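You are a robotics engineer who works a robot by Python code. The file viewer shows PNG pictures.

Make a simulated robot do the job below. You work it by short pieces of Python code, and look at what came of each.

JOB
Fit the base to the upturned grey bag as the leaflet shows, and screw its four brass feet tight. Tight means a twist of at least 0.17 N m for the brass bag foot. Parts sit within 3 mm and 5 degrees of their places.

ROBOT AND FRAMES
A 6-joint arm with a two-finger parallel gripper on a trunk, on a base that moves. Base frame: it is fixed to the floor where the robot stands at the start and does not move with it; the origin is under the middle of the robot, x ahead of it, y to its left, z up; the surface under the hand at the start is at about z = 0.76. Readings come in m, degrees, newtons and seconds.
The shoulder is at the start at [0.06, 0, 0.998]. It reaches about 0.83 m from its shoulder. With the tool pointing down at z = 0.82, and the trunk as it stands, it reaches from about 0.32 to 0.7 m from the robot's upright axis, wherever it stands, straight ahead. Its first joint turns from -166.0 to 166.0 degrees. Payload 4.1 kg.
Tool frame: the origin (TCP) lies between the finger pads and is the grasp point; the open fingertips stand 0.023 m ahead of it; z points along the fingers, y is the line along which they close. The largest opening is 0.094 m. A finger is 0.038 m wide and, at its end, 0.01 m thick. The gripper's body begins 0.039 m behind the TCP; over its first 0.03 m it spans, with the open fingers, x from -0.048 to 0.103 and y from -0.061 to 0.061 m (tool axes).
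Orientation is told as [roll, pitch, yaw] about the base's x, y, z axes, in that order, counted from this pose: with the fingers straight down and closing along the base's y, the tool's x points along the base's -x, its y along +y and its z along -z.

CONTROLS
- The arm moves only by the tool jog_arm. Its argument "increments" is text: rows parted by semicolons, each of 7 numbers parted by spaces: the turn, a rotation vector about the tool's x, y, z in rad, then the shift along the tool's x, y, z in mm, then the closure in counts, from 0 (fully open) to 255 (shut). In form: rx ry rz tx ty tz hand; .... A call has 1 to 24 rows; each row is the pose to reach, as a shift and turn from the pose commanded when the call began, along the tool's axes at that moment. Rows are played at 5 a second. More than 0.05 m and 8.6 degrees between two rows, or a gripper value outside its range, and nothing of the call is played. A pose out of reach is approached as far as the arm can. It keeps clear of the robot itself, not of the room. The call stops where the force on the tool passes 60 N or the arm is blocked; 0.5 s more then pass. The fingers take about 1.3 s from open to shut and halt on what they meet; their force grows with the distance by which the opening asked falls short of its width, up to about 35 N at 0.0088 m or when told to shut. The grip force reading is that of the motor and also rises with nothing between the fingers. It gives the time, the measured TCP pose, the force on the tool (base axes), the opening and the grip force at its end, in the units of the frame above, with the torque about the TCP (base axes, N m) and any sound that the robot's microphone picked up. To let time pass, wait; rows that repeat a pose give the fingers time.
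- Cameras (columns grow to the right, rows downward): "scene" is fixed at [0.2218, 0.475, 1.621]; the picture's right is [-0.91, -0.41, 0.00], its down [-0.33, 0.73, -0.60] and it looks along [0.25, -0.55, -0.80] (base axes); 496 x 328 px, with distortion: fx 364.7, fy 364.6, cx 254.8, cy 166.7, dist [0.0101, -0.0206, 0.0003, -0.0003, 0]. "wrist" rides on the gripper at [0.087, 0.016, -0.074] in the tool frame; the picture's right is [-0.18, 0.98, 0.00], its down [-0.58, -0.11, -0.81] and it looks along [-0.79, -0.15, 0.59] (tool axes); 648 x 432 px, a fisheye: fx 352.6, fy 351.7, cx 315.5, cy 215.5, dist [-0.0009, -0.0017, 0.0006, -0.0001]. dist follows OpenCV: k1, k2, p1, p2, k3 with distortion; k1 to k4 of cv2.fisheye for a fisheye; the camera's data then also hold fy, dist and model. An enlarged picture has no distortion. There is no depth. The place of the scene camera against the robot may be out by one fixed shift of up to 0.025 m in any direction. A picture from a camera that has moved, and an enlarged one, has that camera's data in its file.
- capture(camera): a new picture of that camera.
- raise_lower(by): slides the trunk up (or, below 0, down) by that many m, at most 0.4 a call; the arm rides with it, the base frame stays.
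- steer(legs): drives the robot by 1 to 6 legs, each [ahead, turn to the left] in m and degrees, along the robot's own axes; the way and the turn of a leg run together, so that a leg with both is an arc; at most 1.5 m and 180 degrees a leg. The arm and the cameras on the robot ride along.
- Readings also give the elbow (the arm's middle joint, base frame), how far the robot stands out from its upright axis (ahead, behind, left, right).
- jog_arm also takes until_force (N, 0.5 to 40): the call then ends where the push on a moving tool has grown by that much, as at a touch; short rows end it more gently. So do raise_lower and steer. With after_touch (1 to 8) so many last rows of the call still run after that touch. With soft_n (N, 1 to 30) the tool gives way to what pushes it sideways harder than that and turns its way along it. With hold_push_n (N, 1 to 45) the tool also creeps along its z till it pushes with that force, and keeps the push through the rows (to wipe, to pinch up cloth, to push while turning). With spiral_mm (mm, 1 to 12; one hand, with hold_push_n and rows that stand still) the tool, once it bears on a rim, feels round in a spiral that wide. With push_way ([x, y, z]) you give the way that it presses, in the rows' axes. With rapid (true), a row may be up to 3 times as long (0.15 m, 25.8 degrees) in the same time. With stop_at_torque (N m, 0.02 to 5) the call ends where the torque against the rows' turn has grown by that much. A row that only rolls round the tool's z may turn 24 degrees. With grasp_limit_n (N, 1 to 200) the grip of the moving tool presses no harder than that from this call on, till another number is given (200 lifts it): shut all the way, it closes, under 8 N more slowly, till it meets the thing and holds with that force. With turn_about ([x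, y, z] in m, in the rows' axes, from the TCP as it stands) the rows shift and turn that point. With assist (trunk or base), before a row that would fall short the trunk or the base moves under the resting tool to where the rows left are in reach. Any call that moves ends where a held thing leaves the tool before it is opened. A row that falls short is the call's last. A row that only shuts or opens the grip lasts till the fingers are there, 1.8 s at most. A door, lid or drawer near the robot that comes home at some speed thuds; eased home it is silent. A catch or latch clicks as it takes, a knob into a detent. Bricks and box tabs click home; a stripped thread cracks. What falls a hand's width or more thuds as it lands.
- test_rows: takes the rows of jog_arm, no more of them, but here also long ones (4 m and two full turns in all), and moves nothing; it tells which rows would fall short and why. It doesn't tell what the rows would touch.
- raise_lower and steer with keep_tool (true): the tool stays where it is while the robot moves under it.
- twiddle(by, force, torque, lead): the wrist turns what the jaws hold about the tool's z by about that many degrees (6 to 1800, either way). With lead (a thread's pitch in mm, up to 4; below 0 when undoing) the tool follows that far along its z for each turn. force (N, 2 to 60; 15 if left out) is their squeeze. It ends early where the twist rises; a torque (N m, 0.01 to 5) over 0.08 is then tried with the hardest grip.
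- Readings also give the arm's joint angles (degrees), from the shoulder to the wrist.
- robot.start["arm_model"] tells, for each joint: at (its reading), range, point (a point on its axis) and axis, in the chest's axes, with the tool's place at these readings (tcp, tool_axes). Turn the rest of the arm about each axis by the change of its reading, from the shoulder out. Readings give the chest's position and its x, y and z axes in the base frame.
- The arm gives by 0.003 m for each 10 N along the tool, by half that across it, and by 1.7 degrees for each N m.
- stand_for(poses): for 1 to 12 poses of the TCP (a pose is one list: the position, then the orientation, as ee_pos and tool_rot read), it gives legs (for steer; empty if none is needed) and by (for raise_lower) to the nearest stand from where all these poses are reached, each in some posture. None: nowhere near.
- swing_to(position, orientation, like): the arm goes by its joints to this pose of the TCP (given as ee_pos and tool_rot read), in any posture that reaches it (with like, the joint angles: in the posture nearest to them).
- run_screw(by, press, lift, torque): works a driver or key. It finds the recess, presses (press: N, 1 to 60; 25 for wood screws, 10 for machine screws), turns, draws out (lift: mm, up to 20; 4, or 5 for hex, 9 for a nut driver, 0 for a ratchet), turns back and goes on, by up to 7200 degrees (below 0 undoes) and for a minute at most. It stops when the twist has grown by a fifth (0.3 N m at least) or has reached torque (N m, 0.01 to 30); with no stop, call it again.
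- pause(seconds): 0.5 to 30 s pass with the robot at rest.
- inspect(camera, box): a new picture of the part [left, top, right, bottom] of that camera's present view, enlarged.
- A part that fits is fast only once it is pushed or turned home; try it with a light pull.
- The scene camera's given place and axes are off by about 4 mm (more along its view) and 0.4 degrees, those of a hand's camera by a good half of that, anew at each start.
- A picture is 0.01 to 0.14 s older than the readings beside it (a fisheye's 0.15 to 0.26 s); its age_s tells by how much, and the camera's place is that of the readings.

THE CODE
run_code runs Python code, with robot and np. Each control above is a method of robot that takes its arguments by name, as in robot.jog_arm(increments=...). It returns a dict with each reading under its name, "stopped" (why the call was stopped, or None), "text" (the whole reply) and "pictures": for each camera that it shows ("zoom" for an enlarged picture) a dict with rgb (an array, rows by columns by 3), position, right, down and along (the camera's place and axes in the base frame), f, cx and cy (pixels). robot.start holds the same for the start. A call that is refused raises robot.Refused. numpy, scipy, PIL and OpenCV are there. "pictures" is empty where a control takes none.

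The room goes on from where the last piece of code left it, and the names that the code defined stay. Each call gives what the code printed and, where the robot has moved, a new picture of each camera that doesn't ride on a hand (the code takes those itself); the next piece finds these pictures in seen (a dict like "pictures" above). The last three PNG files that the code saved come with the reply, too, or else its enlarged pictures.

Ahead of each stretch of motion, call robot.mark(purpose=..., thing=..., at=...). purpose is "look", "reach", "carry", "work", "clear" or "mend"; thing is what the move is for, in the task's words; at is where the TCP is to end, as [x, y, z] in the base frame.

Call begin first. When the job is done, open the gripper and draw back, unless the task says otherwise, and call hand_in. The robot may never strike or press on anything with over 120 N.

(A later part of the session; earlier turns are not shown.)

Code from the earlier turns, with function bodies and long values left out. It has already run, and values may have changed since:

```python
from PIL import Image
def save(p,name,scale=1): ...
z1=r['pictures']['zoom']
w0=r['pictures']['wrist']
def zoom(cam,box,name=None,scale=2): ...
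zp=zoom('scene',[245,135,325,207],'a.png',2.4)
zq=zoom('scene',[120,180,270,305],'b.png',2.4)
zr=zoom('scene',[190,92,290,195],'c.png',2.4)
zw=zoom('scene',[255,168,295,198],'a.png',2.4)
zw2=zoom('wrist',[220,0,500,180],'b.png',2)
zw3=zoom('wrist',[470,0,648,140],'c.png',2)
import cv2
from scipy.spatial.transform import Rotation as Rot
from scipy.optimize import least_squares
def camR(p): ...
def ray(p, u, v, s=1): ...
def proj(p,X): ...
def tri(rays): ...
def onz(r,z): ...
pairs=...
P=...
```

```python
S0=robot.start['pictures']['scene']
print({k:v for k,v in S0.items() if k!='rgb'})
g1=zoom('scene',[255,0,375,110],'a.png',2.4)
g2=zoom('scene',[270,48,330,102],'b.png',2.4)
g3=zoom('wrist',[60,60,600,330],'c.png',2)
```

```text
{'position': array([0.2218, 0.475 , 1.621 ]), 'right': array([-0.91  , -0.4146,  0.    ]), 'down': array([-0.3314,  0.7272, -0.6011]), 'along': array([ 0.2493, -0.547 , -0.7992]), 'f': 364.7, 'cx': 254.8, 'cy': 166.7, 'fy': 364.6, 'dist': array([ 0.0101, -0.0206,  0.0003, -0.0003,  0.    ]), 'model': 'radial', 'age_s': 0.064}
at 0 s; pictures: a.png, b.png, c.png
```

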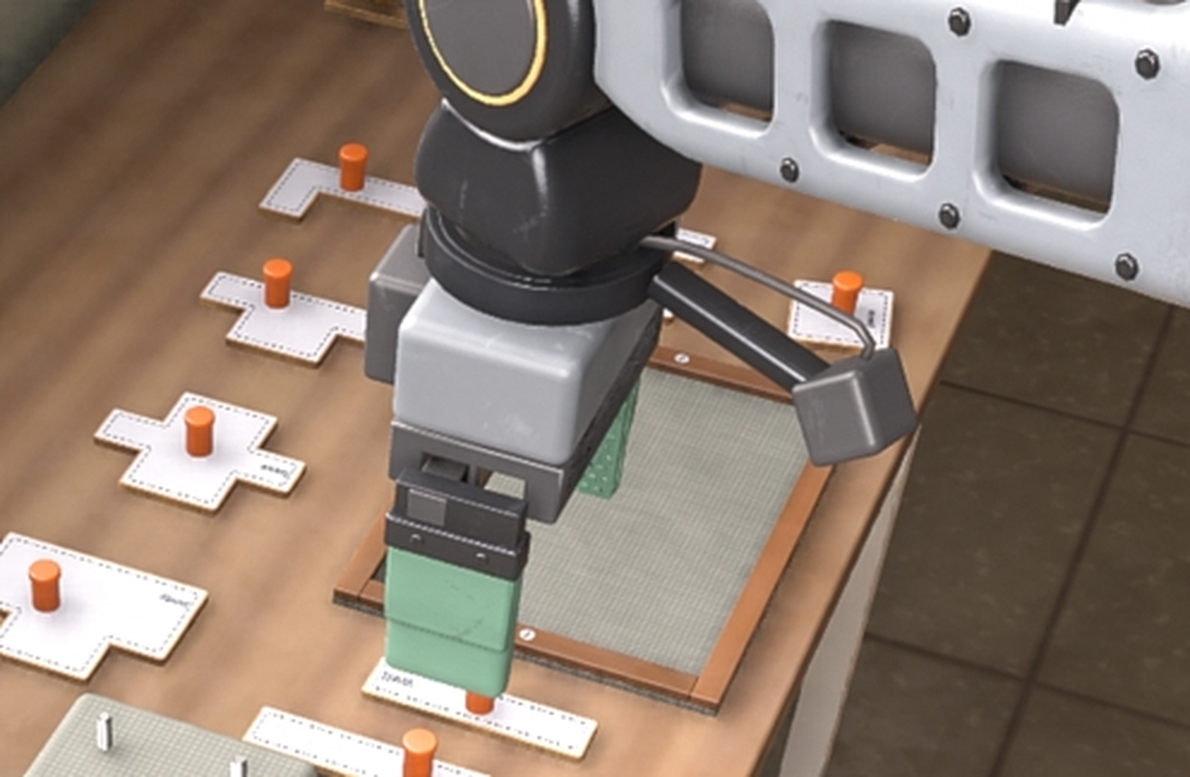

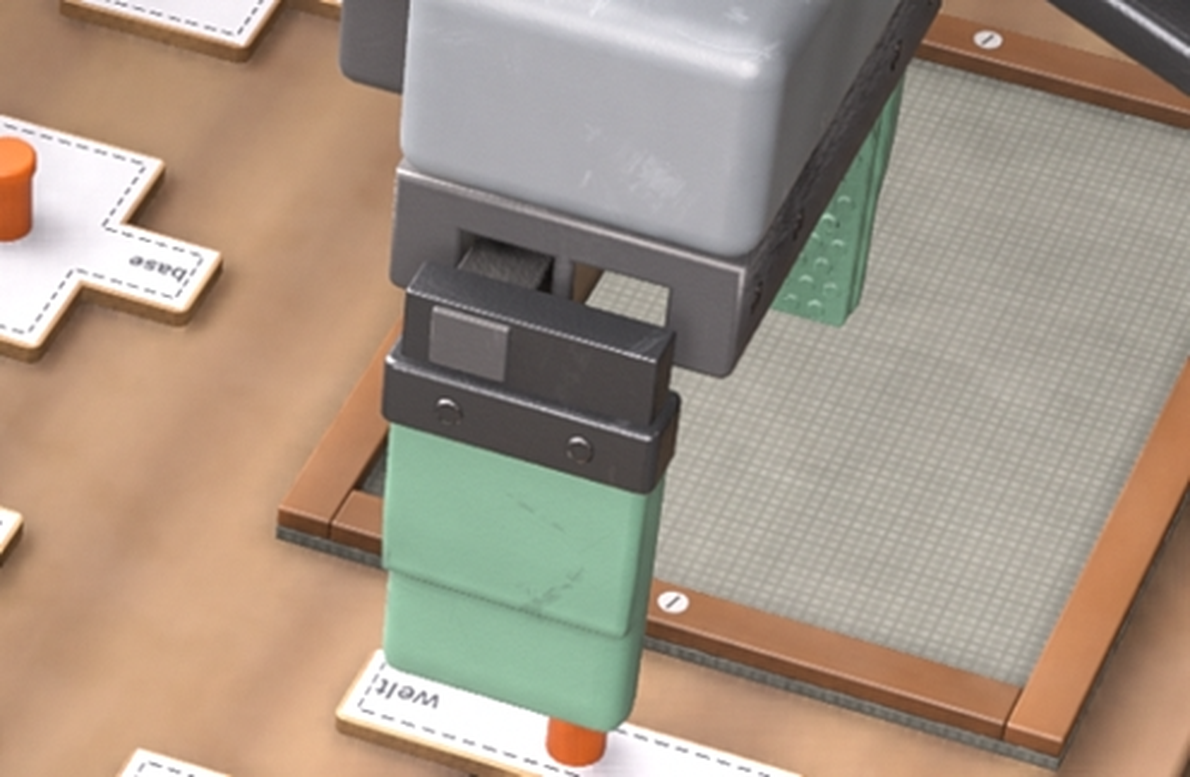

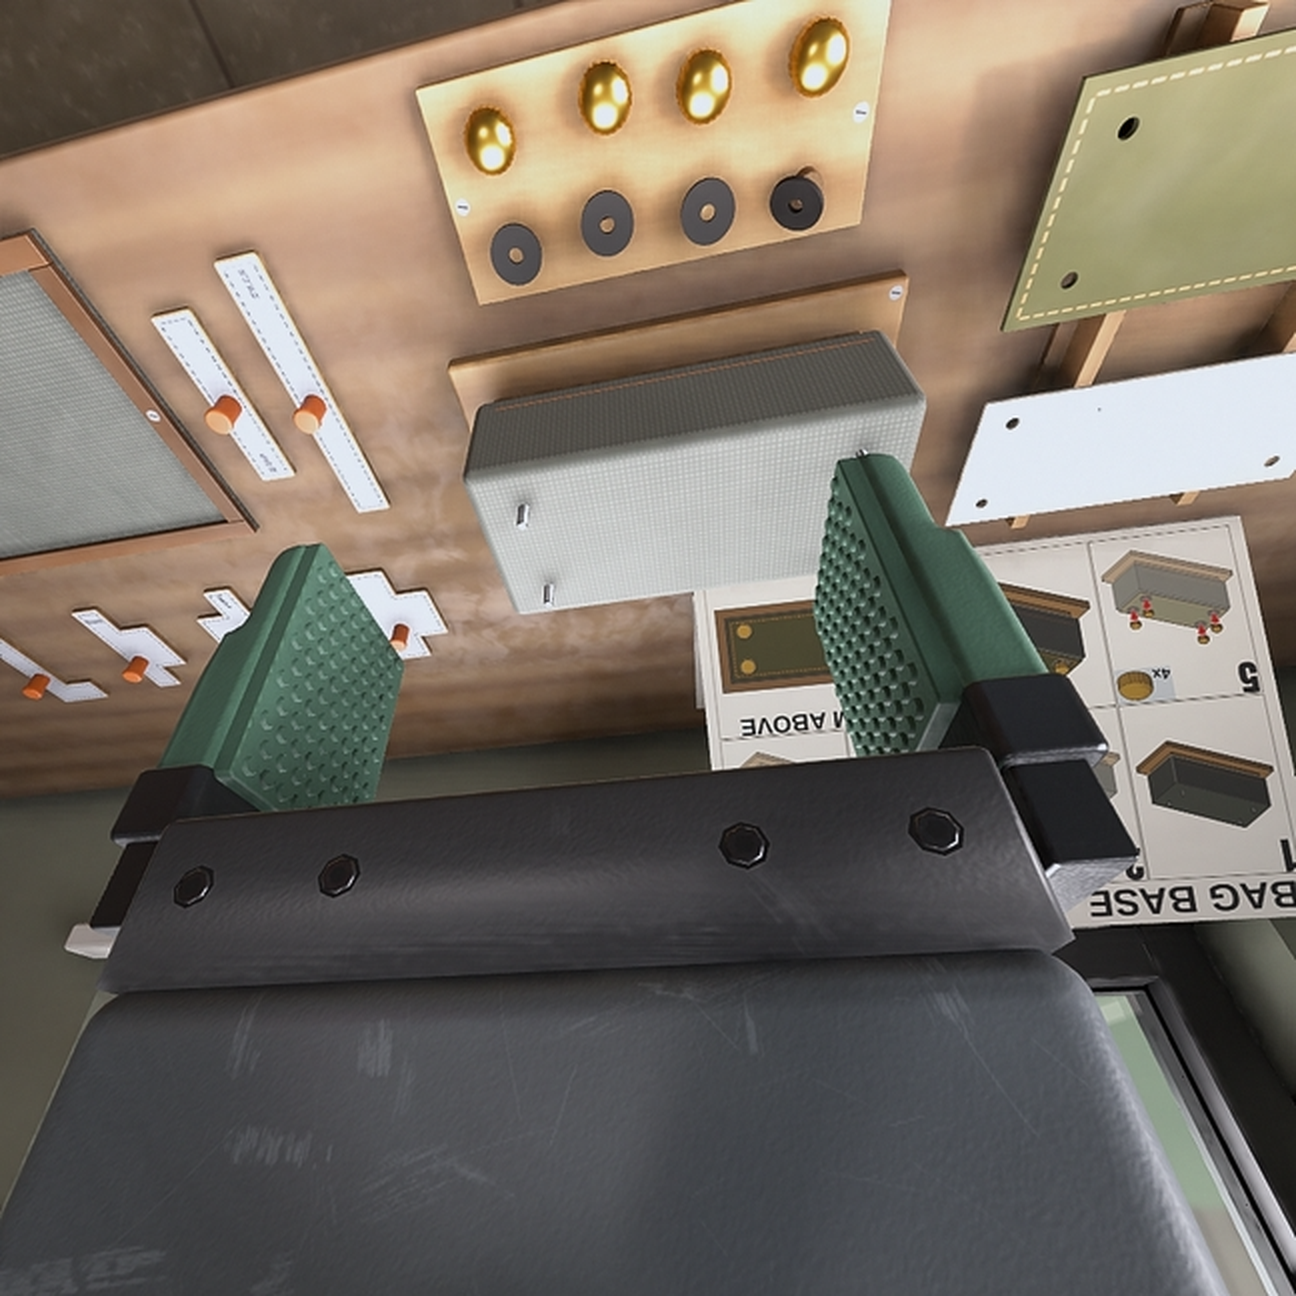

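```python
R0=np.diag([-1.,1,-1])
def rpy2R(r): return Rot.from_euler('xyz',r,degrees=True).as_matrix()@R0
def R2rpy(R): return Rot.from_matrix(R@R0.T).as_euler('xyz',degrees=True)
st=robot.start; last=st
Rt=rpy2R(st['tool_rot']); pt=np.array(st['ee_pos'])
print('cam in tool',Rt.T@(w0['position']-pt),(Rt.T@camR(w0)).T)
def toolx(p,u,v,s,x,Rt=Rt,pt=pt,ax=0):
    o,d=ray(p,u,v,s); o=Rt.T@(o-pt); d=Rt.T@d; return 1000*(o+d*(x-o[ax])/d[ax])
for nm,(u,v),x in [('R tip inner',(838,462),.019),('R tip outer',(893,457),.017),('R step lo',(938,527),.017),('R step hi',(963,532),.017),('R base',(1048,674),.018),('R pad end',(940,703),.019),
                   ('L tip inner',(322,545),.019),('L tip outer',(280,553),.019),('L step lo',(246,622),.019),('L step hi',(225,634),.019),('L base',(160,769),.019),('L pad end',(227,779),.019),
                   ('body R',(988,747),.024),('body L',(170,820),.024),('holder R',(1070,677),.02),('holder L',(138,773),.02)]:
    print(nm,toolx(g3,u,v,2,x).round(1))
print(toolx(g3,402,658,2,-.047,ax=1),toolx(g3,322,545,2,-.047,ax=1),toolx(g3,838,462,2,.047,ax=1))

def fullcam(cam):
    return robot.capture(camera=cam)['pictures'][cam]
def zoom_at(cam,full,X,half=None):
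    u,v=proj(full,X); H,W=full['rgb'].shape[:2]
    if not(0<=u<W and 0<=v<H): return None
    hx,hy=(half,half*.66) if half else ((40,27) if cam=='scene' else (45,45))
    if cam=='wrist': hy=hx
    box=[max(0,u-hx),max(0,v-hy),min(W,u+hx),min(H,v+hy)]
    return robot.inspect(camera=cam,box=[int(round(b)) for b in box])['pictures']['zoom']
def projN(p,X):
    c=(X-p['position'])@camR(p)
    return np.stack([p['cx']+p['f']*c[...,0]/c[...,2],p['cy']+p['f']*c[...,1]/c[...,2]],-1)
def ortho(p,X,half,n=200,ex=(1,0,0),ey=(0,1,0)):
    g=np.linspace(-half,half,n); A,B=np.meshgrid(g,g)
    P=np.array(X)+A[...,None]*np.array(ex)-B[...,None]*np.array(ey)
    uv=projN(p,P).astype(np.float32)
    return cv2.remap(p['rgb'],uv[...,0],uv[...,1],cv2.INTER_CUBIC)
def circ(p,X,r,search=.006,ex=(1,0,0),ey=(0,1,0),tol=.3):
    # find a circle of radius ~r on the plane through X
    ex=np.array(ex,float);ey=np.array(ey,float)
    half=r*1.5+search; n=260; im=ortho(p,X,half,n,ex,ey); s=2*half/(n-1); rp=r/s
    f=cv2.GaussianBlur(im.astype(np.float32),(0,0),1.5)
    gm=np.sqrt((cv2.Sobel(f,cv2.CV_32F,1,0)**2+cv2.Sobel(f,cv2.CV_32F,0,1)**2).sum(-1)); gm=np.sqrt(gm)
    k=int(rp*1.3)+1; yy,xx=np.mgrid[-k:k+1,-k:k+1]; ker=np.exp(-((np.hypot(xx,yy)-rp)/(0.1*rp))**2).astype(np.float32)
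    sc=cv2.filter2D(gm,-1,ker,borderType=cv2.BORDER_CONSTANT); cy,cx=np.unravel_index(sc.argmax(),sc.shape); c=np.array([cx,cy,rp],float)
    th=np.linspace(0,2*np.pi,90,endpoint=False)
    for it in range(3):
        rr=np.linspace(c[2]*(1-tol),c[2]*(1+tol),61)
        U=(c[0]+np.outer(np.cos(th),rr)).astype(np.float32);V=(c[1]+np.outer(np.sin(th),rr)).astype(np.float32)
        pr=cv2.remap(f,U,V,cv2.INTER_CUBIC); g=np.linalg.norm(np.gradient(pr,axis=1),axis=-1); g=cv2.GaussianBlur(g,(7,1),2)
        i=g.argmax(1); e=rr[i]; px=c[0]+e*np.cos(th);py=c[1]+e*np.sin(th)
        sol=least_squares(lambda q:np.hypot(px-q[0],py-q[1])-q[2],c,loss='cauchy',f_scale=1.5); c=sol.x
    vis=im.copy(); cv2.circle(vis,(int(c[0]*16),int(c[1]*16)),int(c[2]*16),(255,0,0),1,cv2.LINE_AA,4)
    Xc=np.array(X)+(c[0]*s-half)*ex-(c[1]*s-half)*ey
    return Xc,c[2]*s,np.median(abs(sol.fun))*s,vis
def montage(ims,name,cols=5):
    h,w=ims[0].shape[:2]; rows=-(-len(ims)//cols); M=np.zeros((rows*h,min(cols,len(ims))*w,3),np.uint8)
    for i,a in enumerate(ims): M[i//cols*h:(i//cols+1)*h,i%cols*w:(i%cols+1)*w]=a
    Image.fromarray(M).save(name)
PTS={k:tri([ray(*a),ray(*b)])[0] for k,(a,b) in pairs.items()}
RAD={k:(.0042 if k[0] in 'WG' else .004 if k.startswith('scr') else .0033) for k in PTS}
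OBS={}  # (view,name) -> (cam, position, R, dir in cam)
def addobs(view,name,cam,p,X=None,uv=None,s=1,w=1):
    d=(X-p['position']) if X is not None else ray(p,*uv,s)[1]
    d=camR(p).T@d; OBS[(view,name)]=(cam,np.array(p['position']),camR(p),d/np.linalg.norm(d),w)
ZOOMS={}
def measure(view,cam,names,fn,search=.006,pred=None):
    full=fullcam(cam); ims=[]
    for k in names:
        X=PTS[k] if pred is None else pred(cam,full,PTS[k])
        z=zoom_at(cam,full,X)
        if z is None:
            print(k,'not in view'); continue
        ZOOMS[(view,k)]=z
        Xc,r,e,vis=circ(z,X,RAD[k],search); cv2.putText(vis,k,(3,18),0,.6,(0,0,255),2); ims.append(vis)
        addobs(view,k,cam,z,Xc); print(view,k,Xc,'d=%.2f e=%.2f'%(2000*r,1000*e),'off',(1000*(Xc-X)).round(1))
    montage(ims,fn)
names=['W1','W2','W3','W4','G1','G2','G3','G4','wa1','wa2','wa3','scr1','scr2','scrB']
measure('s','scene',names,'a.png')
measure('w0','wrist',names,'b.png')
```

```text
cam in tool [ 0.0874  0.0158 -0.0737] [[-0.1842  0.9829 -0.0003]
 [-0.581  -0.1092 -0.8065]
 [-0.7928 -0.1484  0.5912]]
R tip inner [19.  47.2 24.7]
R tip outer [17.  57.3 26.4]
R step lo [17.  58.5  6.4]
R step hi [17.  61.6  4.4]
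R base [ 18.   61.4 -25. ]
R pad end [ 19.   47.3 -28.3]
L tip inner [ 19.  -52.3  24.8]
L tip outer [ 19.  -61.5  24.4]
L step lo [ 19.  -62.    5.2]
L step hi [ 19.  -65.4   2.7]
L base [ 19.  -65.4 -25.7]
L pad end [ 19.  -52.5 -28.8]
body R [ 24.   47.9 -38. ]
body L [ 24.  -53.8 -37.7]
holder R [ 20.   62.2 -27.2]
holder L [ 20.  -67.9 -26.7]
[ -9.5137 -47.      18.1552] [ 24.3695 -47.      17.0659] [19.4337 47.     24.0578]
s W1 [0.6278 0.0693 0.7848] d=7.87 e=0.04 off [ 2.8 -1.5  0. ]
s W2 [0.5665 0.0696 0.785 ] d=7.80 e=0.04 off [ 2.5 -1.2  0. ]
s W3 [0.5673 0.2534 0.7841] d=7.72 e=0.04 off [ 2.6 -0.7  0. ]
s W4 [0.6281 0.2532 0.7846] d=7.85 e=0.04 off [ 2.4 -0.5  0. ]
s G1 [0.4849 0.0703 0.7866] d=7.97 e=0.04 off [ 2.1 -0.7  0. ]
s G2 [0.4237 0.0706 0.7869] d=7.83 e=0.04 off [ 2.1 -0.7  0. ]
s G3 [0.4245 0.2543 0.7859] d=7.79 e=0.04 off [2.2 0.2 0. ]
s G4 [0.4857 0.2538 0.7854] d=8.00 e=0.04 off [ 2.2 -0.2  0. ]
s wa1 [ 0.4213 -0.217   0.7796] d=5.64 e=0.14 off [ 2.  -0.2  0. ]
s wa2 [ 0.4175 -0.167   0.779 ] d=5.41 e=0.09 off [2.4 0.2 0. ]
s wa3 [ 0.422  -0.1162  0.778 ] d=5.88 e=0.13 off [2.1 0.3 0. ]
s scr1 [ 0.4018 -0.2419  0.7695] d=8.47 e=0.68 off [ 5.1 -2.4  0. ]
s scr2 [ 0.4002 -0.0427  0.7653] d=7.41 e=0.04 off [ 1.9 -0.3  0. ]
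s scrB [ 0.4771 -0.0124  0.7704] d=8.50 e=0.48 off [-1.3 -0.1  0. ]
w0 W1 [0.6224 0.0712 0.7848] d=7.92 e=0.04 off [-2.6  0.3  0. ]
w0 W2 [0.5613 0.0712 0.785 ] d=7.86 e=0.04 off [-2.7  0.4  0. ]
w0 W3 [0.5619 0.2537 0.7841] d=7.80 e=0.04 off [-2.8 -0.3  0. ]
w0 W4 [0.6223 0.2529 0.7846] d=7.81 e=0.04 off [-3.4 -0.8  0. ]
w0 G1 [0.4799 0.0712 0.7866] d=7.91 e=0.04 off [-2.8  0.2  0. ]
G2 not in view
w0 G3 [0.4197 0.2532 0.7859] d=7.93 e=0.08 off [-2.7 -0.9  0. ]
w0 G4 [0.4805 0.2534 0.7854] d=7.94 e=0.09 off [-3.  -0.6  0. ]
wa1 not in view
wa2 not in view
wa3 not in view
scr1 not in view
scr2 not in view
w0 scrB [ 0.4724 -0.0107  0.7704] d=8.84 e=0.35 off [-6.1  1.6  0. ]
at 0 s; pictures: a.png, b.png
```

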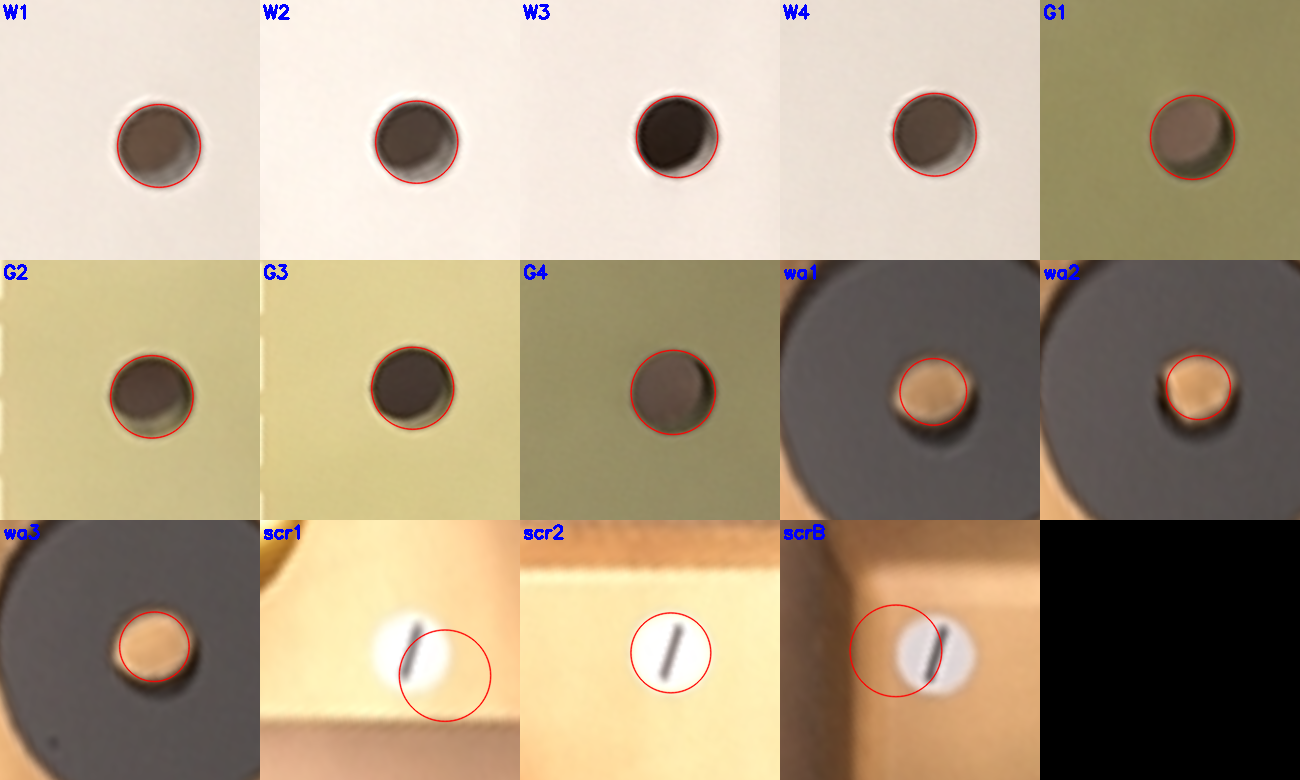

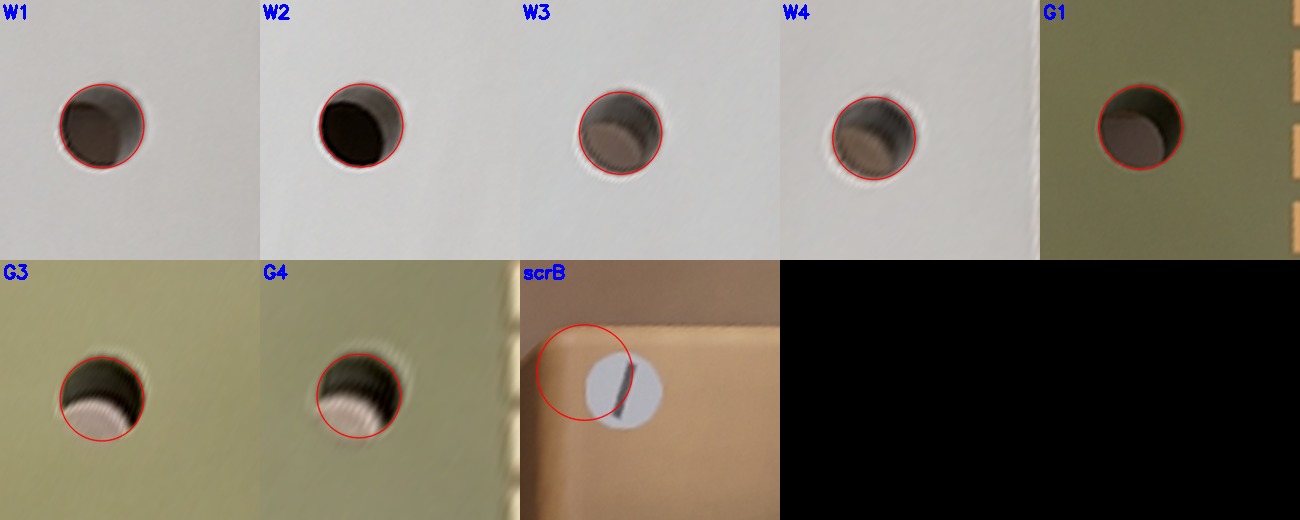

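```python
def blob(p,X,r,kind,search=.006,ex=(1,0,0),ey=(0,1,0)):
    ex=np.array(ex,float);ey=np.array(ey,float)
    half=r*1.3+search; n=260; im=ortho(p,X,half,n,ex,ey); s=2*half/(n-1)
    f=cv2.GaussianBlur(im.astype(np.float32),(0,0),1.)
    ch=f[...,2] if kind=='scr' else -f[...,0]
    rp=r/s; k=int(rp)+1; yy,xx=np.mgrid[-k:k+1,-k:k+1]; ker=(np.hypot(xx,yy)<rp).astype(np.float32); ker/=ker.sum()
    sc=cv2.filter2D(ch,-1,ker); m=np.zeros_like(sc,bool); m[k:-k,k:-k]=1; sc[~m]=-1e9
    cy,cx=np.unravel_index(sc.argmax(),sc.shape); Y,Xg=np.mgrid[:n,:n]; D=np.hypot(Xg-cx,Y-cy)
    th=(np.median(ch[(D<.85*rp)&(D>.4*rp)])+np.percentile(ch[(D>1.15*rp)&(D<1.4*rp)],75))/2
    mask=((ch>th)&(D<1.35*rp)).astype(np.uint8); mask=cv2.morphologyEx(mask,cv2.MORPH_OPEN,np.ones((5,5)))
    mask=cv2.morphologyEx(mask,cv2.MORPH_CLOSE,np.ones((11,11)))
    cs,_=cv2.findContours(mask,cv2.RETR_EXTERNAL,cv2.CHAIN_APPROX_NONE); c=cv2.convexHull(max(cs,key=cv2.contourArea)); M=cv2.moments(c)
    cx,cy=M['m10']/M['m00'],M['m01']/M['m00']; vis=im.copy(); cv2.drawContours(vis,[c],0,(255,0,0),1)
    return np.array(X)+(cx*s-half)*ex-(cy*s-half)*ey,np.sqrt(M['m00']/np.pi)*s,0,vis
def fitf(z,X,k,search):
    if k.startswith('scr'): return blob(z,X,.0036,'scr',search)
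    if k.startswith('wa'): return blob(z,X,.0135,'wa',search)
    return circ(z,X,.004,search)
def measure(view,cam,names,fn,search=.006,pred=None,given={}):
    full=fullcam(cam); ims=[]
    for k in names:
        X=PTS[k] if pred is None else pred(cam,full,PTS[k])
        z=given.get(k) or zoom_at(cam,full,X)
        if z is None:
            print(k,'not in view'); continue
        ZOOMS[(view,k)]=z
        try: Xc,r,e,vis=fitf(z,X,k,search)
        except Exception as ex_: print(k,'fail',ex_); continue
        cv2.putText(vis,view+' '+k,(3,18),0,.6,(0,0,255),2); ims.append(vis)
        addobs(view,k,cam,z,Xc); print(view,k,Xc,'d=%.2f e=%.2f'%(2000*r,1000*e),'off',(1000*(Xc-X)).round(1))
    if fn: montage(ims,fn)
    return ims
nn=['wa1','wa2','wa3','scr1','scr2','scrB']
ims=measure('s','scene',nn,None)
ims+=measure('w0','wrist',nn+['G2'],None,given={'wa1':zw2,'wa2':zw2,'wa3':zw2,'scr1':zw2,'scr2':zw3,'G2':zw3})
montage(ims,'a.png')
PTS['S1']=PTS.pop('S1top');PTS['S2']=PTS.pop('S2top');PTS['S3']=PTS['S2']+[0,.183,0];PTS['S4']=PTS['S1']+[0,.183,0]
def sideview(p,X,half=.016,n=400,step=.002):
    d=X-p['position']; d/=np.linalg.norm(d); ex=np.cross(d,[0,0,1.]); ex/=np.linalg.norm(ex); ey=np.cross(ex,d)
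    im=ortho(p,X,half,n,ex,ey).copy(); s=2*half/(n-1)
    return im,(lambda u,v:X+(u*s-half)*ex-(v*s-half)*ey)
ims=[];SV={}
fs=fullcam('scene')
for k in ['S1','S2','S3','S4']:
    z=zoom_at('scene',fs,PTS[k]); ZOOMS[('s',k)]=z; im,fn=sideview(z,PTS[k]); SV[('s',k)]=fn; ims.append(im)
for k in ['S1','S2']:
    z=zoom_at('wrist',w0,PTS[k]); ZOOMS[('w0',k)]=z; im,fn=sideview(z,PTS[k]); SV[('w0',k)]=fn; ims.append(im)
montage(ims,'b.png',3)
```

```text
s wa1 [ 0.4208 -0.2156  0.7796] d=29.67 e=0.00 off [1.5 1.2 0. ]
s wa2 [ 0.4172 -0.1666  0.779 ] d=28.91 e=0.00 off [2.  0.6 0. ]
s wa3 [ 0.4219 -0.1159  0.778 ] d=28.58 e=0.00 off [2.  0.6 0. ]
s scr1 [ 0.3985 -0.2398  0.7695] d=7.03 e=0.00 off [ 1.8 -0.3  0. ]
s scr2 [ 0.4002 -0.0427  0.7653] d=7.21 e=0.00 off [ 2.  -0.3  0. ]
s scrB [ 0.4808 -0.0128  0.7704] d=7.10 e=0.00 off [ 2.4 -0.4  0. ]
w0 wa1 [ 0.4167 -0.2164  0.7796] d=27.60 e=0.00 off [-2.6  0.4  0. ]
w0 wa2 [ 0.4127 -0.1672  0.779 ] d=27.53 e=0.00 off [-2.4  0.   0. ]
w0 wa3 [ 0.4173 -0.117   0.778 ] d=28.08 e=0.00 off [-2.6 -0.6  0. ]
w0 scr1 [ 0.3945 -0.2394  0.7695] d=6.96 e=0.00 off [-2.2  0.1  0. ]
w0 scr2 [ 0.3959 -0.0429  0.7653] d=7.11 e=0.00 off [-2.4 -0.4  0. ]
w0 scrB [ 0.476  -0.0124  0.7704] d=7.05 e=0.00 off [-2.4 -0.1  0. ]
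w0 G2 [0.4189 0.071  0.7869] d=7.79 e=0.04 off [-2.7 -0.3  0. ]
at 0 s; pictures: a.png, b.png
```

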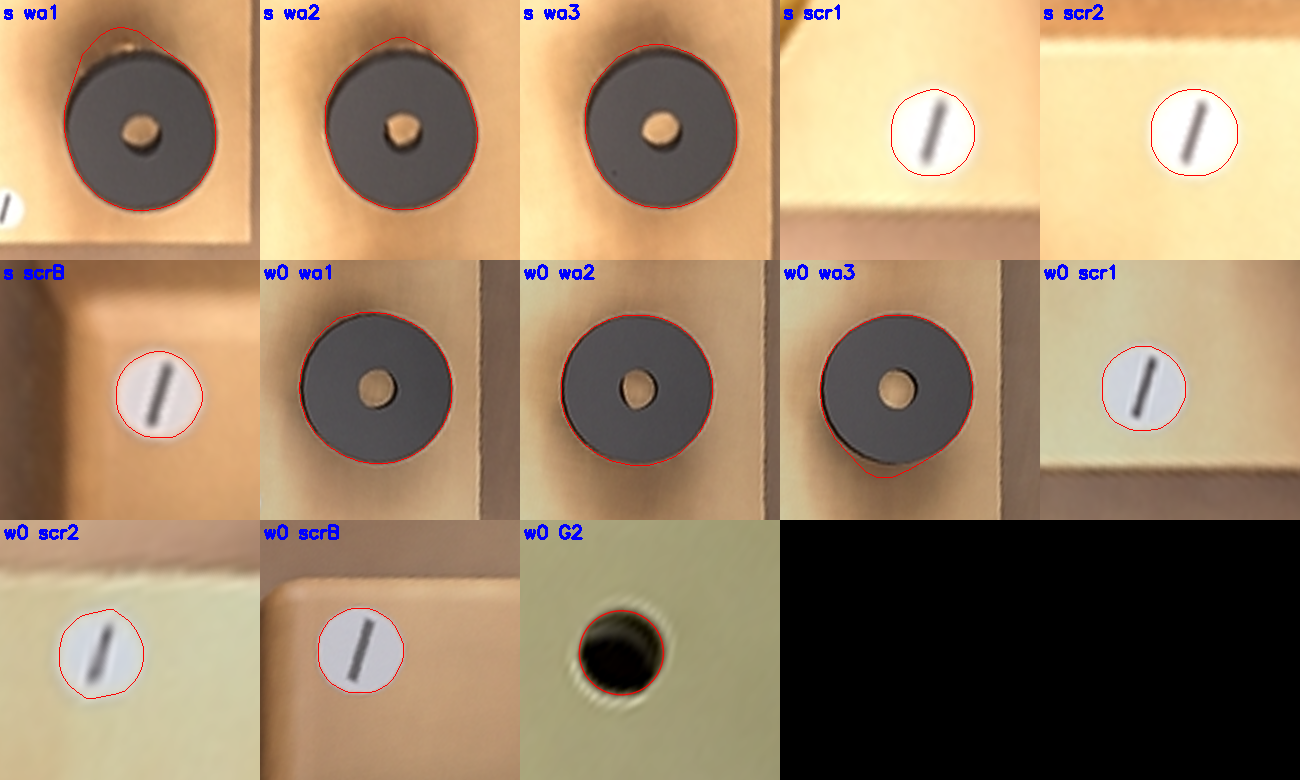

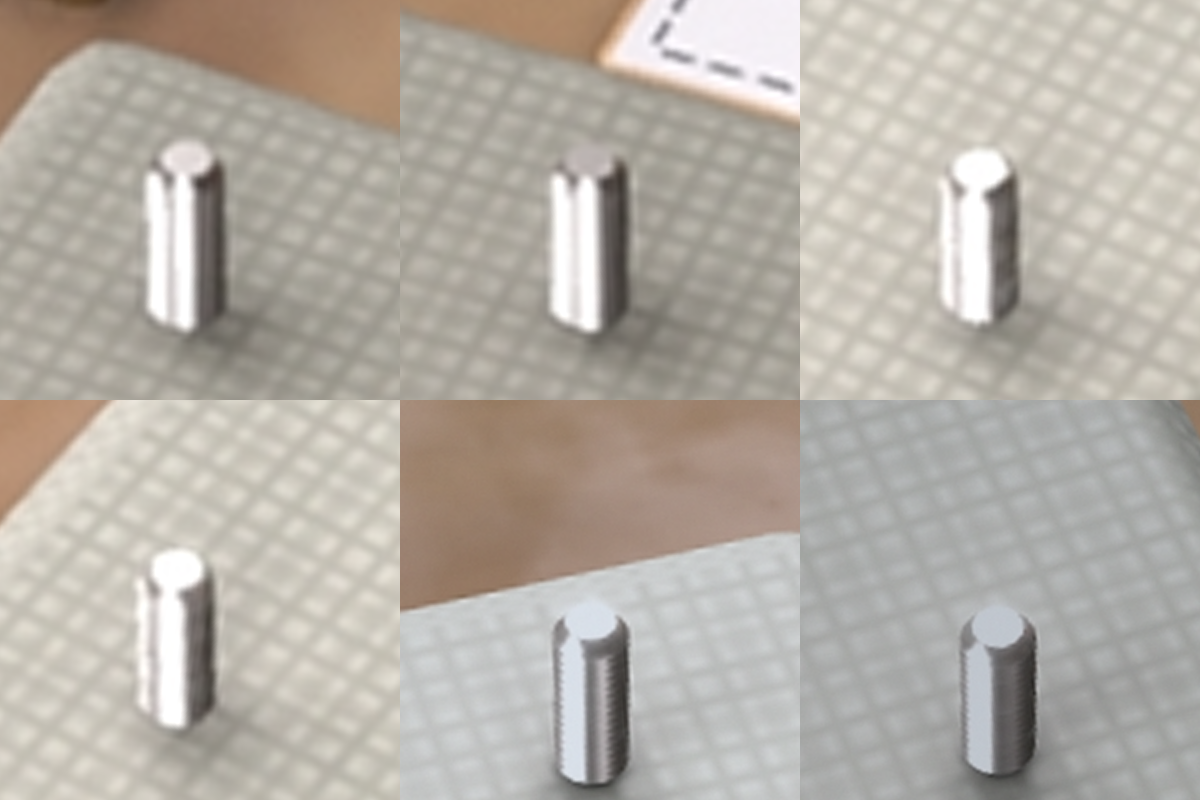

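```python
for (vw,k),(u,v) in {('s','S1'):(185,157),('s','S2'):(189,161),('s','S3'):(180,170),('s','S4'):(177,169),('w0','S1'):(191,220),('w0','S2'):(198,226)}.items():
    addobs(vw,k,'scene' if vw=='s' else 'wrist',ZOOMS[(vw,k)],SV[(vw,k)](u,v))
def fitf(z,X,k,search):
    if k.startswith('scr'): return blob(z,X,.0036,'scr',search)
    if k.startswith('wa'):
        X1=blob(z,X,.0135,'wa',search)[0]
        return washer_fit(z,X1)
    return circ(z,X,.004,search)
def washer_fit(p,X,half=.024):
    n=260; im=ortho(p,X,half,n); s=2*half/(n-1); f=cv2.GaussianBlur(im.astype(np.float32),(0,0),1.)
    mask=(((f[...,0]-f[...,2])<24)&(f[...,1]<115)).astype(np.uint8); mask=cv2.morphologyEx(mask,cv2.MORPH_OPEN,np.ones((5,5)))
    cs,_=cv2.findContours(mask,cv2.RETR_EXTERNAL,cv2.CHAIN_APPROX_NONE); c=cv2.convexHull(max(cs,key=cv2.contourArea)); M=cv2.moments(c)
    cx,cy=M['m10']/M['m00'],M['m01']/M['m00']; vis=im.copy(); cv2.drawContours(vis,[c],0,(255,0,0),1)
    return np.array(X)+[cx*s-half,-(cy*s-half),0],np.sqrt(M['m00']/np.pi)*s,0,vis
ims=measure('s','scene',nn[:3],None)+measure('w0','wrist',nn[:3],None,given={'wa1':zw2,'wa2':zw2,'wa3':zw2}); montage(ims,'a.png',6)
AM=st['arm_model']; Q0=np.array(AM['at'])
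def fk(q,chest=None,all=False):
    chest=np.array(last['chest position']) if chest is None else np.array(chest)
    R=np.eye(3);t=np.zeros(3);pts=[]
    for i in range(7):
        a=np.array(AM['axis'][i]);p=np.array(AM['point'][i]); pts.append(R@p+t+chest)
        Ri=Rot.from_rotvec(a*np.radians(q[i]-Q0[i])).as_matrix(); t=t+R@(p-Ri@p); R=R@Ri
    P=R@np.array(AM['tcp'])+t+chest; Rr=R@np.array(AM['tool_axes']).T
    return (P,Rr,pts) if all else (P,Rr)
def ik(P,R,q0,chest=None):
    idx=[0,1,3,4,5,6]
    def f(x):
        q=np.zeros(7);q[idx]=x;p,r=fk(q,chest);return np.r_[(p-P)*10,Rot.from_matrix(r.T@R).as_rotvec()]
    s=least_squares(f,np.array(q0,float)[idx]); q=np.zeros(7);q[idx]=s.x; return q.round(1),round(np.abs(s.fun).max(),4)
def Rpinch(a,yaw=0,roll=0):
    a=np.radians(a); R=np.array([[0,1,0],[np.sin(a),0,np.cos(a)],[np.cos(a),0,-np.sin(a)]]).T
    return Rot.from_euler('z',yaw,degrees=True).as_matrix()@Rot.from_euler('x',roll,degrees=True).as_matrix()@R
for nm,P,a in [('pre',[.49,.16,.88],34),('white',[.552,.16,.815],34),('whiteup',[.55,.16,.825],25),('lift',[.53,.14,.92],10),('bag',[.488,-.145,.878],6),('bagout',[.44,-.145,.885],6),('gpre',[.37,.16,.85],28),('green',[.405,.16,.815],28),('greenup',[.40,.16,.825],20),('glift',[.42,.14,.92],10)]:
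    q,e=ik(np.array(P),Rpinch(a),[-25*np.sign(P[1]),45,110,0,-50,0]); print(nm,q,e,R2rpy(Rpinch(a)).round(1),fk(q,all=True)[2][5])
    q,e=ik(np.array(P),Rpinch(a),[-25*np.sign(P[1]),45,110,0,-50,90]); print('   ',q,e)
```

```text
s wa1 [ 0.4212 -0.2169  0.7796] d=27.11 e=0.00 off [ 1.9 -0.1  0. ]
s wa2 [ 0.4173 -0.1671  0.779 ] d=27.02 e=0.00 off [2.2 0.1 0. ]
s wa3 [ 0.422  -0.1161  0.778 ] d=27.02 e=0.00 off [2.1 0.3 0. ]
w0 wa1 [ 0.4168 -0.2166  0.7796] d=26.93 e=0.00 off [-2.5  0.2  0. ]
w0 wa2 [ 0.4129 -0.1672  0.779 ] d=26.84 e=0.00 off [-2.3  0.1  0. ]
w0 wa3 [ 0.4176 -0.1164  0.778 ] d=26.94 e=0.00 off [-2.4  0.1  0. ]
Traceback (most recent call last):
  File "code10", line 35, in <module>
    q,e=ik(np.array(P),Rpinch(a),[-25*np.sign(P[1]),45,110,0,-50,0]); print(nm,q,e,R2rpy(Rpinch(a)).round(1),fk(q,all=True)[2][5])
        ~~^^^^^^^^^^^^^^^^^^^^^^^^^^^^^^^^^^^^^^^^^^^^^^^^^^^^^^^^^^
  File "code10", line 30, in ik
    s=least_squares(f,np.array(q0,float)[idx]); q=np.zeros(7);q[idx]=s.x; return q.round(1),round(np.abs(s.fun).max(),4)
                      ~~~~~~~~~~~~~~~~~~^^^^^
IndexError: index 6 is out of bounds for axis 0 with size 6
at 0 s; pictures: a.png
```

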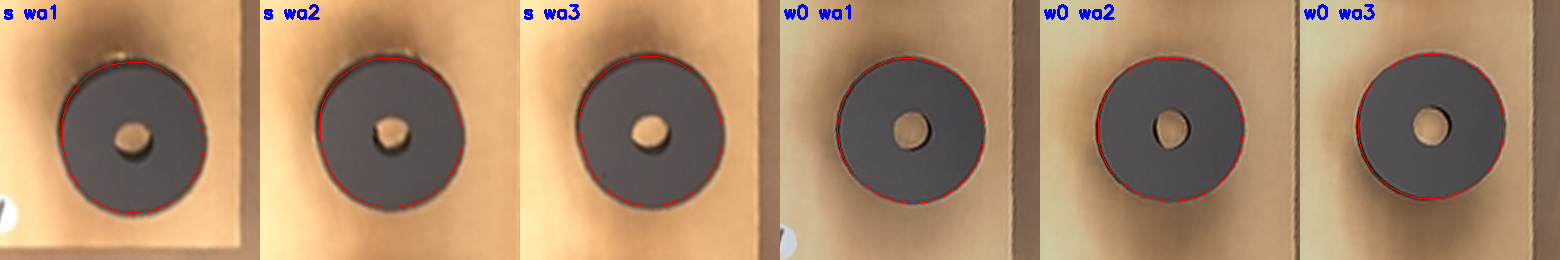

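```python
KEY=[('pre',[.49,.16,.88],34),('white',[.552,.16,.815],34),('whiteup',[.55,.16,.825],25),('lift',[.53,.14,.92],10),('mid',[.5,0,.92],6),('bag',[.488,-.145,.878],6),('bagout',[.44,-.145,.885],6),('gpre',[.37,.16,.85],28),('green',[.405,.16,.815],28),('greenup',[.40,.16,.825],20),('glift',[.42,.14,.92],10)]
for ch in [.9977,.92,1.08]:
  print(ch)
  for nm,P,a in KEY:
    q,e=ik(np.array(P),Rpinch(a),[-25*np.sign(P[1]),45,0,110,0,-50,90],chest=[0,0,ch]); print(nm,q,e,R2rpy(Rpinch(a)).round(1),fk(q,[0,0,ch],all=True)[2][5])
print(robot.stand_for(poses=[list(map(float,P))+list(map(float,R2rpy(Rpinch(a)))) for nm,P,a in KEY])['text'])
```

```text
0.9977
pre [-29.5  22.8   0.  133.   43.5 -36.3  70.1] 0.0 [ 56.   0. -90.] [0.3433 0.1603 0.9791]
white [-24.9  39.5   0.  119.6  34.7 -37.7  75.8] 0.0 [ 56.   0. -90.] [0.4051 0.1602 0.9138]
whiteup [-25.9  40.8   0.  121.9  31.3 -49.7  80.2] 0.0 [ 65.   0. -90.] [0.3893 0.16   0.8995]
lift [-25.3  28.2   0.  132.1  28.4 -62.4  80.6] 0.0 [ 80.   0. -90.] [0.3557 0.1398 0.9508]
mid [  0.   25.7   0.  144.    0.  -73.7  90. ] 0.0 [ 84.   0. -90.] [0.3239 0.     0.9384]
bag [ 29.9  36.6   0.  136.7 -30.4 -78.2  93.4] 0.0 [ 84.   0. -90.] [ 0.3118 -0.1448  0.8964]
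bagout [ 35.4  33.3   0.  144.6 -35.5 -82.3  91.2] 0.0 [ 84.   0. -90.] [ 0.2639 -0.145   0.9034]
gpre [-46.1  24.5   0.  151.5  47.8 -59.3  86.7] 0.0 [ 62.   0. -90.] [0.2139 0.16   0.9333]
green [-40.3  34.5   0.  144.7  40.6 -61.4  89.4] 0.0 [ 62.   0. -90.] [0.2488 0.1602 0.8982]
greenup [-42.6  37.4   0.  145.7  41.9 -72.3  92.2] 0.0 [ 70.   0. -90.] [0.2339 0.16   0.8854]
glift [-37.   20.5   0.  150.4  38.4 -72.7  84.2] 0.0 [ 80.   0. -90.] [0.2455 0.1398 0.9506]
0.92
pre [-29.5   9.8   0.  132.1  61.4 -27.7  49.2] 0.0 [ 56.   0. -90.] [0.343  0.1602 0.9788]
white [-24.9  26.9   0.  121.6  45.  -29.5  63.5] 0.0 [ 56.   0. -90.] [0.4051 0.1602 0.9137]
whiteup [-25.9  27.5   0.  124.5  37.2 -40.9  71.8] 0.0 [ 65.   0. -90.] [0.3896 0.1601 0.8998]
lift [-25.3  14.5   0.  132.5  32.9 -50.9  72.5] 0.0 [ 80.   0. -90.] [0.3557 0.1398 0.9504]
mid [  0.    8.3   0.  145.1   0.  -57.5  90. ] 0.0 [ 84.   0. -90.] [0.3241 0.     0.9387]
bag [ 29.9  20.1   0.  139.9 -32.6 -66.8 100.7] 0.0 [ 84.   0. -90.] [ 0.3118 -0.1449  0.8966]
bagout [ 35.4  14.5   0.  147.8 -37.9 -69.7 100.8] 0.0 [ 84.   0. -90.] [ 0.2639 -0.1449  0.9033]
gpre [-46.1   3.8   0.  153.2  59.2 -47.8  67.7] 0.0 [ 62.   0. -90.] [0.2138 0.1599 0.9332]
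green [-40.3  15.5   0.  148.2  48.  -50.2  76.4] 0.0 [ 62.   0. -90.] [0.2489 0.1602 0.898 ]
greenup [-42.6  17.5   0.  150.1  46.6 -61.2  80.5] 0.0 [ 70.   0. -90.] [0.2338 0.1599 0.8856]
glift [-37.    1.2   0.  150.9  44.  -58.5  70.7] 0.0 [ 80.   0. -90.] [0.2456 0.1399 0.9506]
1.08
pre [-29.5  38.5   0.  130.   34.4 -46.2  82.2] 0.0 [ 56.   0. -90.] [0.3431 0.1602 0.9789]
white [-24.9  53.8   0.  113.9  29.5 -45.   82.7] 0.0 [ 56.   0. -90.] [0.405  0.1602 0.9137]
whiteup [-25.9  55.5   0.  115.5  28.2 -57.   85.3] 0.0 [ 65.   0. -90.] [0.3894 0.16   0.8999]
lift [-25.3  44.1   0.  127.7  26.2 -72.6  86.3] 0.0 [ 80.   0. -90.] [0.3557 0.1398 0.9507]
mid [  0.   44.6   0.  138.3   0.  -86.9  90. ] 0.0 [ 84.   0. -90.] [0.3241 0.     0.9386]
bag [ 29.9  53.9   0.  129.3 -29.8 -86.8  88.4] 0.0 [ 84.   0. -90.] [ 0.3121 -0.145   0.8963]
bagout [ 35.4  52.4   0.  137.  -35.2 -91.7  84.6] 0.0 [ 84.   0. -90.] [ 0.2638 -0.1449  0.9035]
gpre [-46.1  46.    0.  144.8  42.7 -69.8  98.3] 0.0 [ 62.   0. -90.] [0.214  0.1601 0.9331]
green [-40.3  53.6   0.  136.8  37.4 -70.1  97.2] 0.0 [ 62.   0. -90.] [0.2488 0.1601 0.8983]
greenup [-42.6  56.6   0.  137.   40.2 -80.3  99.4] 0.0 [ 70.   0. -90.] [0.2341 0.1601 0.8857]
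glift [-37.   41.6   0.  144.8  36.5 -85.1  93.9] 0.0 [ 80.   0. -90.] [0.2459 0.1401 0.9506]
legs: [[-0.075, 0.0]]
by: 0.0
at 0 s; pictures: scene
```

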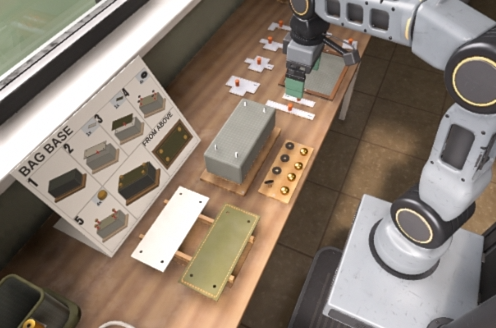

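```python
def PP(P,R): return [float(x) for x in P]+[float(round(x,2)) for x in R2rpy(R)]
def Rdown(yaw): return rpy2R([0,0,yaw])
poses=[PP([.552,.16,.815],Rpinch(34)),PP([.488,-.145,.878],Rpinch(5)),PP([.45,-.145,.90],Rpinch(5)),PP([.385,.16,.84],Rpinch(30)),PP([.405,.16,.81],Rpinch(30)),PP([.405,.16,.825],Rpinch(22)),PP([.45,.13,.92],Rpinch(10)),PP([.48,0,.92],Rpinch(6)),
 PP([.576,-.236,.93],Rdown(0)),PP([.576,-.236,.89],Rdown(0)),PP([.37,-.06,.79],Rdown(0))]
print(robot.stand_for(poses=poses)['text'])
for dx in [.03,.04,.05,.06]:
    print(dx,robot.stand_for(poses=[[p[0]+dx]+p[1:] for p in poses])['text'].replace('\n',' '))
for dz in [.05,.08,.11]:
    print('z',dz,robot.stand_for(poses=[p[:2]+[p[2]-dz]+p[3:] for p in poses])['text'].replace('\n',' '))
for dx in [0,.04,.05]: print(ik(np.array([.576,-.236,.93]),Rdown(0),[20,40,0,50,0,80,0],chest=[-dx,0,.9977]))
for u,v in [(365,195),(331,296),(405,250)]: print(onz(ray(S0,u,v),.77))
for u,v in [(367,40),(238,326)]: print('table edge',onz(ray(S0,u,v),.76))
print('leaflet bottom',onz(ray(z1,311,138),.76),onz(ray(z1,166,322),.76))
print('leaflet top',tri([ray(z1,18,190),ray(w0,928,452,1.5)]))
zz=zoom('scene',[280,130,496,328],'a.png',2)
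```

```text
legs: [[0.0, -90.0], [0.15, 0.0], [0.0, 90.0]]
by: 0.1
0.03 legs: [[0.0, -45.0], [0.1061, 0.0], [0.0, 30.0]] by: 0.1
0.04 legs: [[0.0, -45.0], [0.1061, 0.0], [0.0, 45.0]] by: 0.1
0.05 legs: [[0.0, -45.0], [0.1061, 0.0], [0.0, 45.0]] by: 0.1
0.06 legs: [[0.0, -45.0], [0.1061, 0.0], [0.0, 45.0]] by: 0.1
z 0.05 legs: [[0.0, -90.0], [0.075, 0.0], [0.0, 90.0]] by: 0.0
z 0.08 legs: [[0.0, -90.0], [0.15, 0.0], [0.0, 90.0]] by: 0.0
z 0.11 legs: [[0.0, -90.0], [0.15, 0.0], [0.0, 90.0]] by: 0.0
(array([ 24.6,  43.6,   0. ,  68.3,  -0. ,  68.1, -24.6]), np.float64(0.0))
(array([ 23. ,  52.4,   0. ,  52.7,  -0. ,  74.9, -23. ]), np.float64(0.0))
(array([ 22.6,  55.1,   0. ,  47.7,  -0. ,  77.2, -22.6]), np.float64(0.0))
[ 0.1701 -0.1446  0.77  ]
[0.1727 0.1592 0.77  ]
[ 0.039  -0.0262  0.77  ]
table edge [ 0.345  -0.8774  0.76  ]
table edge [0.3405 0.3046 0.76  ]
leaflet bottom [ 0.6898 -0.1414  0.76  ] [0.7073 0.2981 0.76  ]
leaflet top (array([0.8494, 0.2869, 1.0216]), [np.float64(3.1), np.float64(3.1)])
at 0 s; pictures: scene, a.png
```

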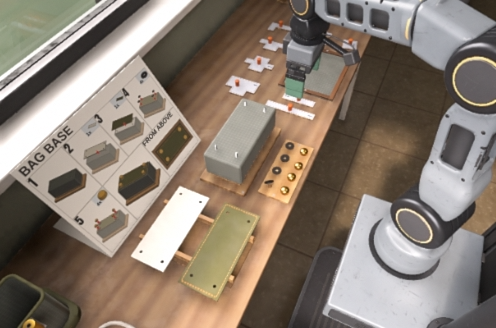

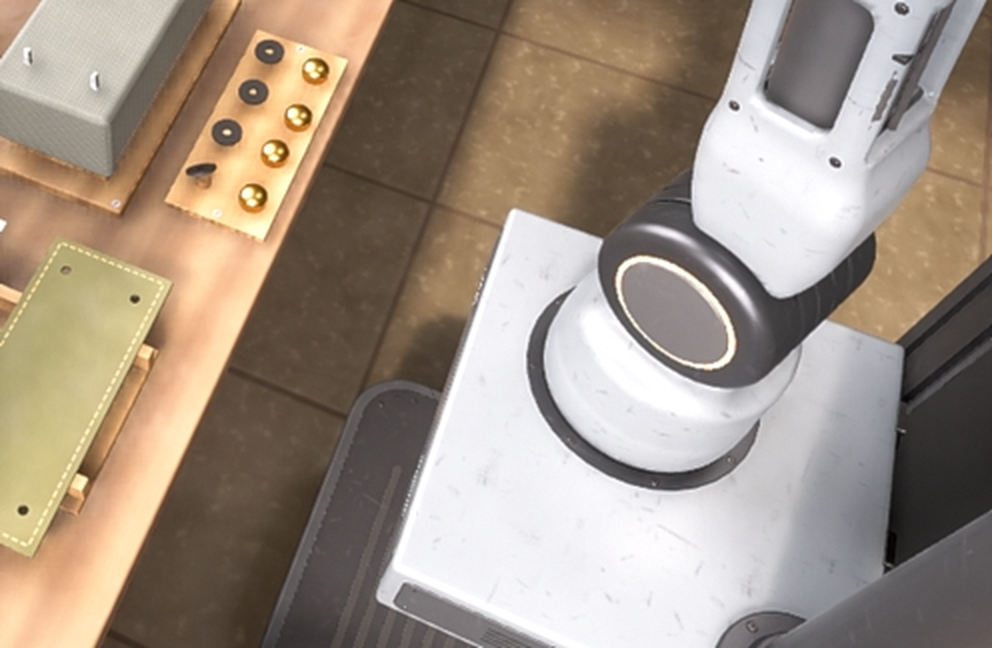

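```python
for i,p in enumerate(poses):
    out=[]
    for dx,dz in [(0,0),(.04,0),(.06,0),(.075,0),(0,.08),(.04,.05)]:
        r=robot.stand_for(poses=[[p[0]+dx,p[1],p[2]-dz]+p[3:]]); out.append('ok' if (r['legs']==[] and r['by']==0) else str((r['legs'],r['by'])))
    print(i,p,out)
def cur(): return np.array(last['ee_pos']),rpy2R(last['tool_rot'])
def cnt(w): return float(np.clip(255*(1-w/.094),0,255))
def rows_for(wps,ref=None):
    p0,Rr=cur() if ref is None else ref
    out=[]
    for P,R,w in wps:
        rv=Rot.from_matrix(Rr.T@R).as_rotvec(); t=1000*Rr.T@(np.array(P)-p0)
        out.append('%.5f %.5f %.5f %.2f %.2f %.2f %d'%(*rv,*t,round(cnt(w))))
    return '; '.join(out)
print(robot.test_rows(increments=rows_for([([.576,-.236,.93],Rdown(0),.05),([.626,-.236,.93],Rdown(0),.05),([.626,-.236,.89],Rdown(0),.05),([.64,-.236,.92],Rdown(0),.05)]))['text'])
print(robot.test_rows(increments=rows_for([([.49,.16,.88],Rpinch(34),.05)]))['text'])
```

```text
0 [0.552, 0.16, 0.815, 56.0, 0.0, -90.0] ['ok', 'ok', 'ok', 'ok', 'ok', 'ok']
1 [0.488, -0.145, 0.878, 85.0, 0.0, -90.0] ['ok', 'ok', 'ok', 'ok', 'ok', 'ok']
2 [0.45, -0.145, 0.9, 85.0, 0.0, -90.0] ['ok', 'ok', 'ok', 'ok', 'ok', 'ok']
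3 [0.385, 0.16, 0.84, 60.0, 0.0, -90.0] ['([], 0.1)', 'ok', 'ok', 'ok', 'ok', 'ok']
4 [0.405, 0.16, 0.81, 60.0, 0.0, -90.0] ['ok', 'ok', 'ok', 'ok', 'ok', 'ok']
5 [0.405, 0.16, 0.825, 68.0, 0.0, -90.0] ['ok', 'ok', 'ok', 'ok', 'ok', 'ok']
6 [0.45, 0.13, 0.92, 80.0, 0.0, -90.0] ['ok', 'ok', 'ok', 'ok', 'ok', 'ok']
7 [0.48, 0.0, 0.92, 84.0, 0.0, -90.0] ['([], 0.1)', 'ok', 'ok', 'ok', 'ok', 'ok']
8 [0.576, -0.236, 0.93, 0.0, 0.0, 0.0] ['([[0.075, 0.0]], 0.0)', '([[0.0, -45.0], [0.1061, 0.0], [0.0, 45.0]], 0.0)', '([[0.0, -63.4], [0.1677, 0.0], [0.0, 63.4]], 0.0)', '([[0.15, 0.0]], 0.1)', '([[0.075, 0.0]], 0.0)', '([[0.0, -45.0], [0.1061, 0.0], [0.0, 45.0]], 0.0)']
9 [0.576, -0.236, 0.89, 0.0, 0.0, 0.0] ['([[0.075, 0.0]], 0.0)', '([[0.0, -45.0], [0.1061, 0.0], [0.0, 45.0]], 0.0)', '([[0.0, -63.4], [0.1677, 0.0], [0.0, 63.4]], 0.0)', '([[0.15, 0.0]], 0.1)', '([[0.075, 0.0]], 0.0)', '([[0.0, -45.0], [0.1061, 0.0], [0.0, 45.0]], 0.0)']
10 [0.37, -0.06, 0.79, 0.0, 0.0, 0.0] ['ok', 'ok', 'ok', 'ok', 'ok', 'ok']
every row is in reach
would fall short: row 1 (row 1: the arm can't take that pose from this posture; short by 0.119 m and 31.0 degrees; another posture of the arm reaches the last pose; with assist the robot looks for a place from which the rows are in reach)
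at 0 s; pictures: scene
```

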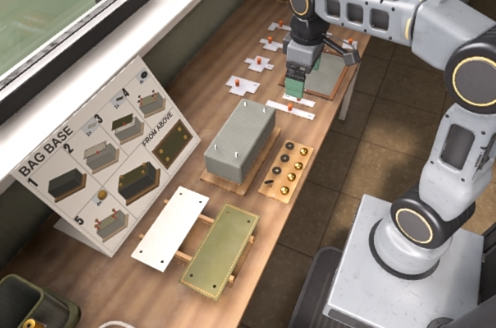

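```python
CT=Rt.T@(w0['position']-pt); CR=Rt.T@camR(w0)
def fakecam(P,R):
    c=dict(w0); c['position']=np.array(P)+R@CT; M=R@CR; c['right'],c['down'],c['along']=M.T; return c
def preview(P,R,base=None,pts=None):
    c=fakecam(P,R); im=(w0 if base is None else base)['rgb'].copy()
    for k,X in (pts or PTS).items():
        u,v=proj(c,X); cv2.circle(im,(int(u),int(v)),3,(255,0,0),-1); cv2.putText(im,k,(int(u)+4,int(v)),0,.45,(255,255,0),1)
    return im
def Ry(d): return Rot.from_euler('y',d,degrees=True).as_matrix()
cands=[([.44,-.04,1.03],Ry(-10)@Rdown(-45)),([.45,0,1.02],Ry(-10)@Rdown(-60)),([.45,.0,1.03],Ry(-5)@Rdown(-50)),([.49,.16,.87],Rpinch(34))]
montage([preview(*c) for c in cands],'a.png',2)
for c in cands[:3]: print(ik(np.array(c[0]),c[1],Q0))
```

```text
(array([  6.6,  -1.3,   0. , 115.7,   1.4,  55.6,  37.7]), np.float64(0.0))
(array([  0. ,   0.7,   0. , 115.3,   0. ,  54. ,  60. ]), np.float64(0.0))
(array([  0. ,   2.7,   0. , 110.9,   0. ,  61.4,  50. ]), np.float64(0.0))
at 0 s; pictures: a.png
```

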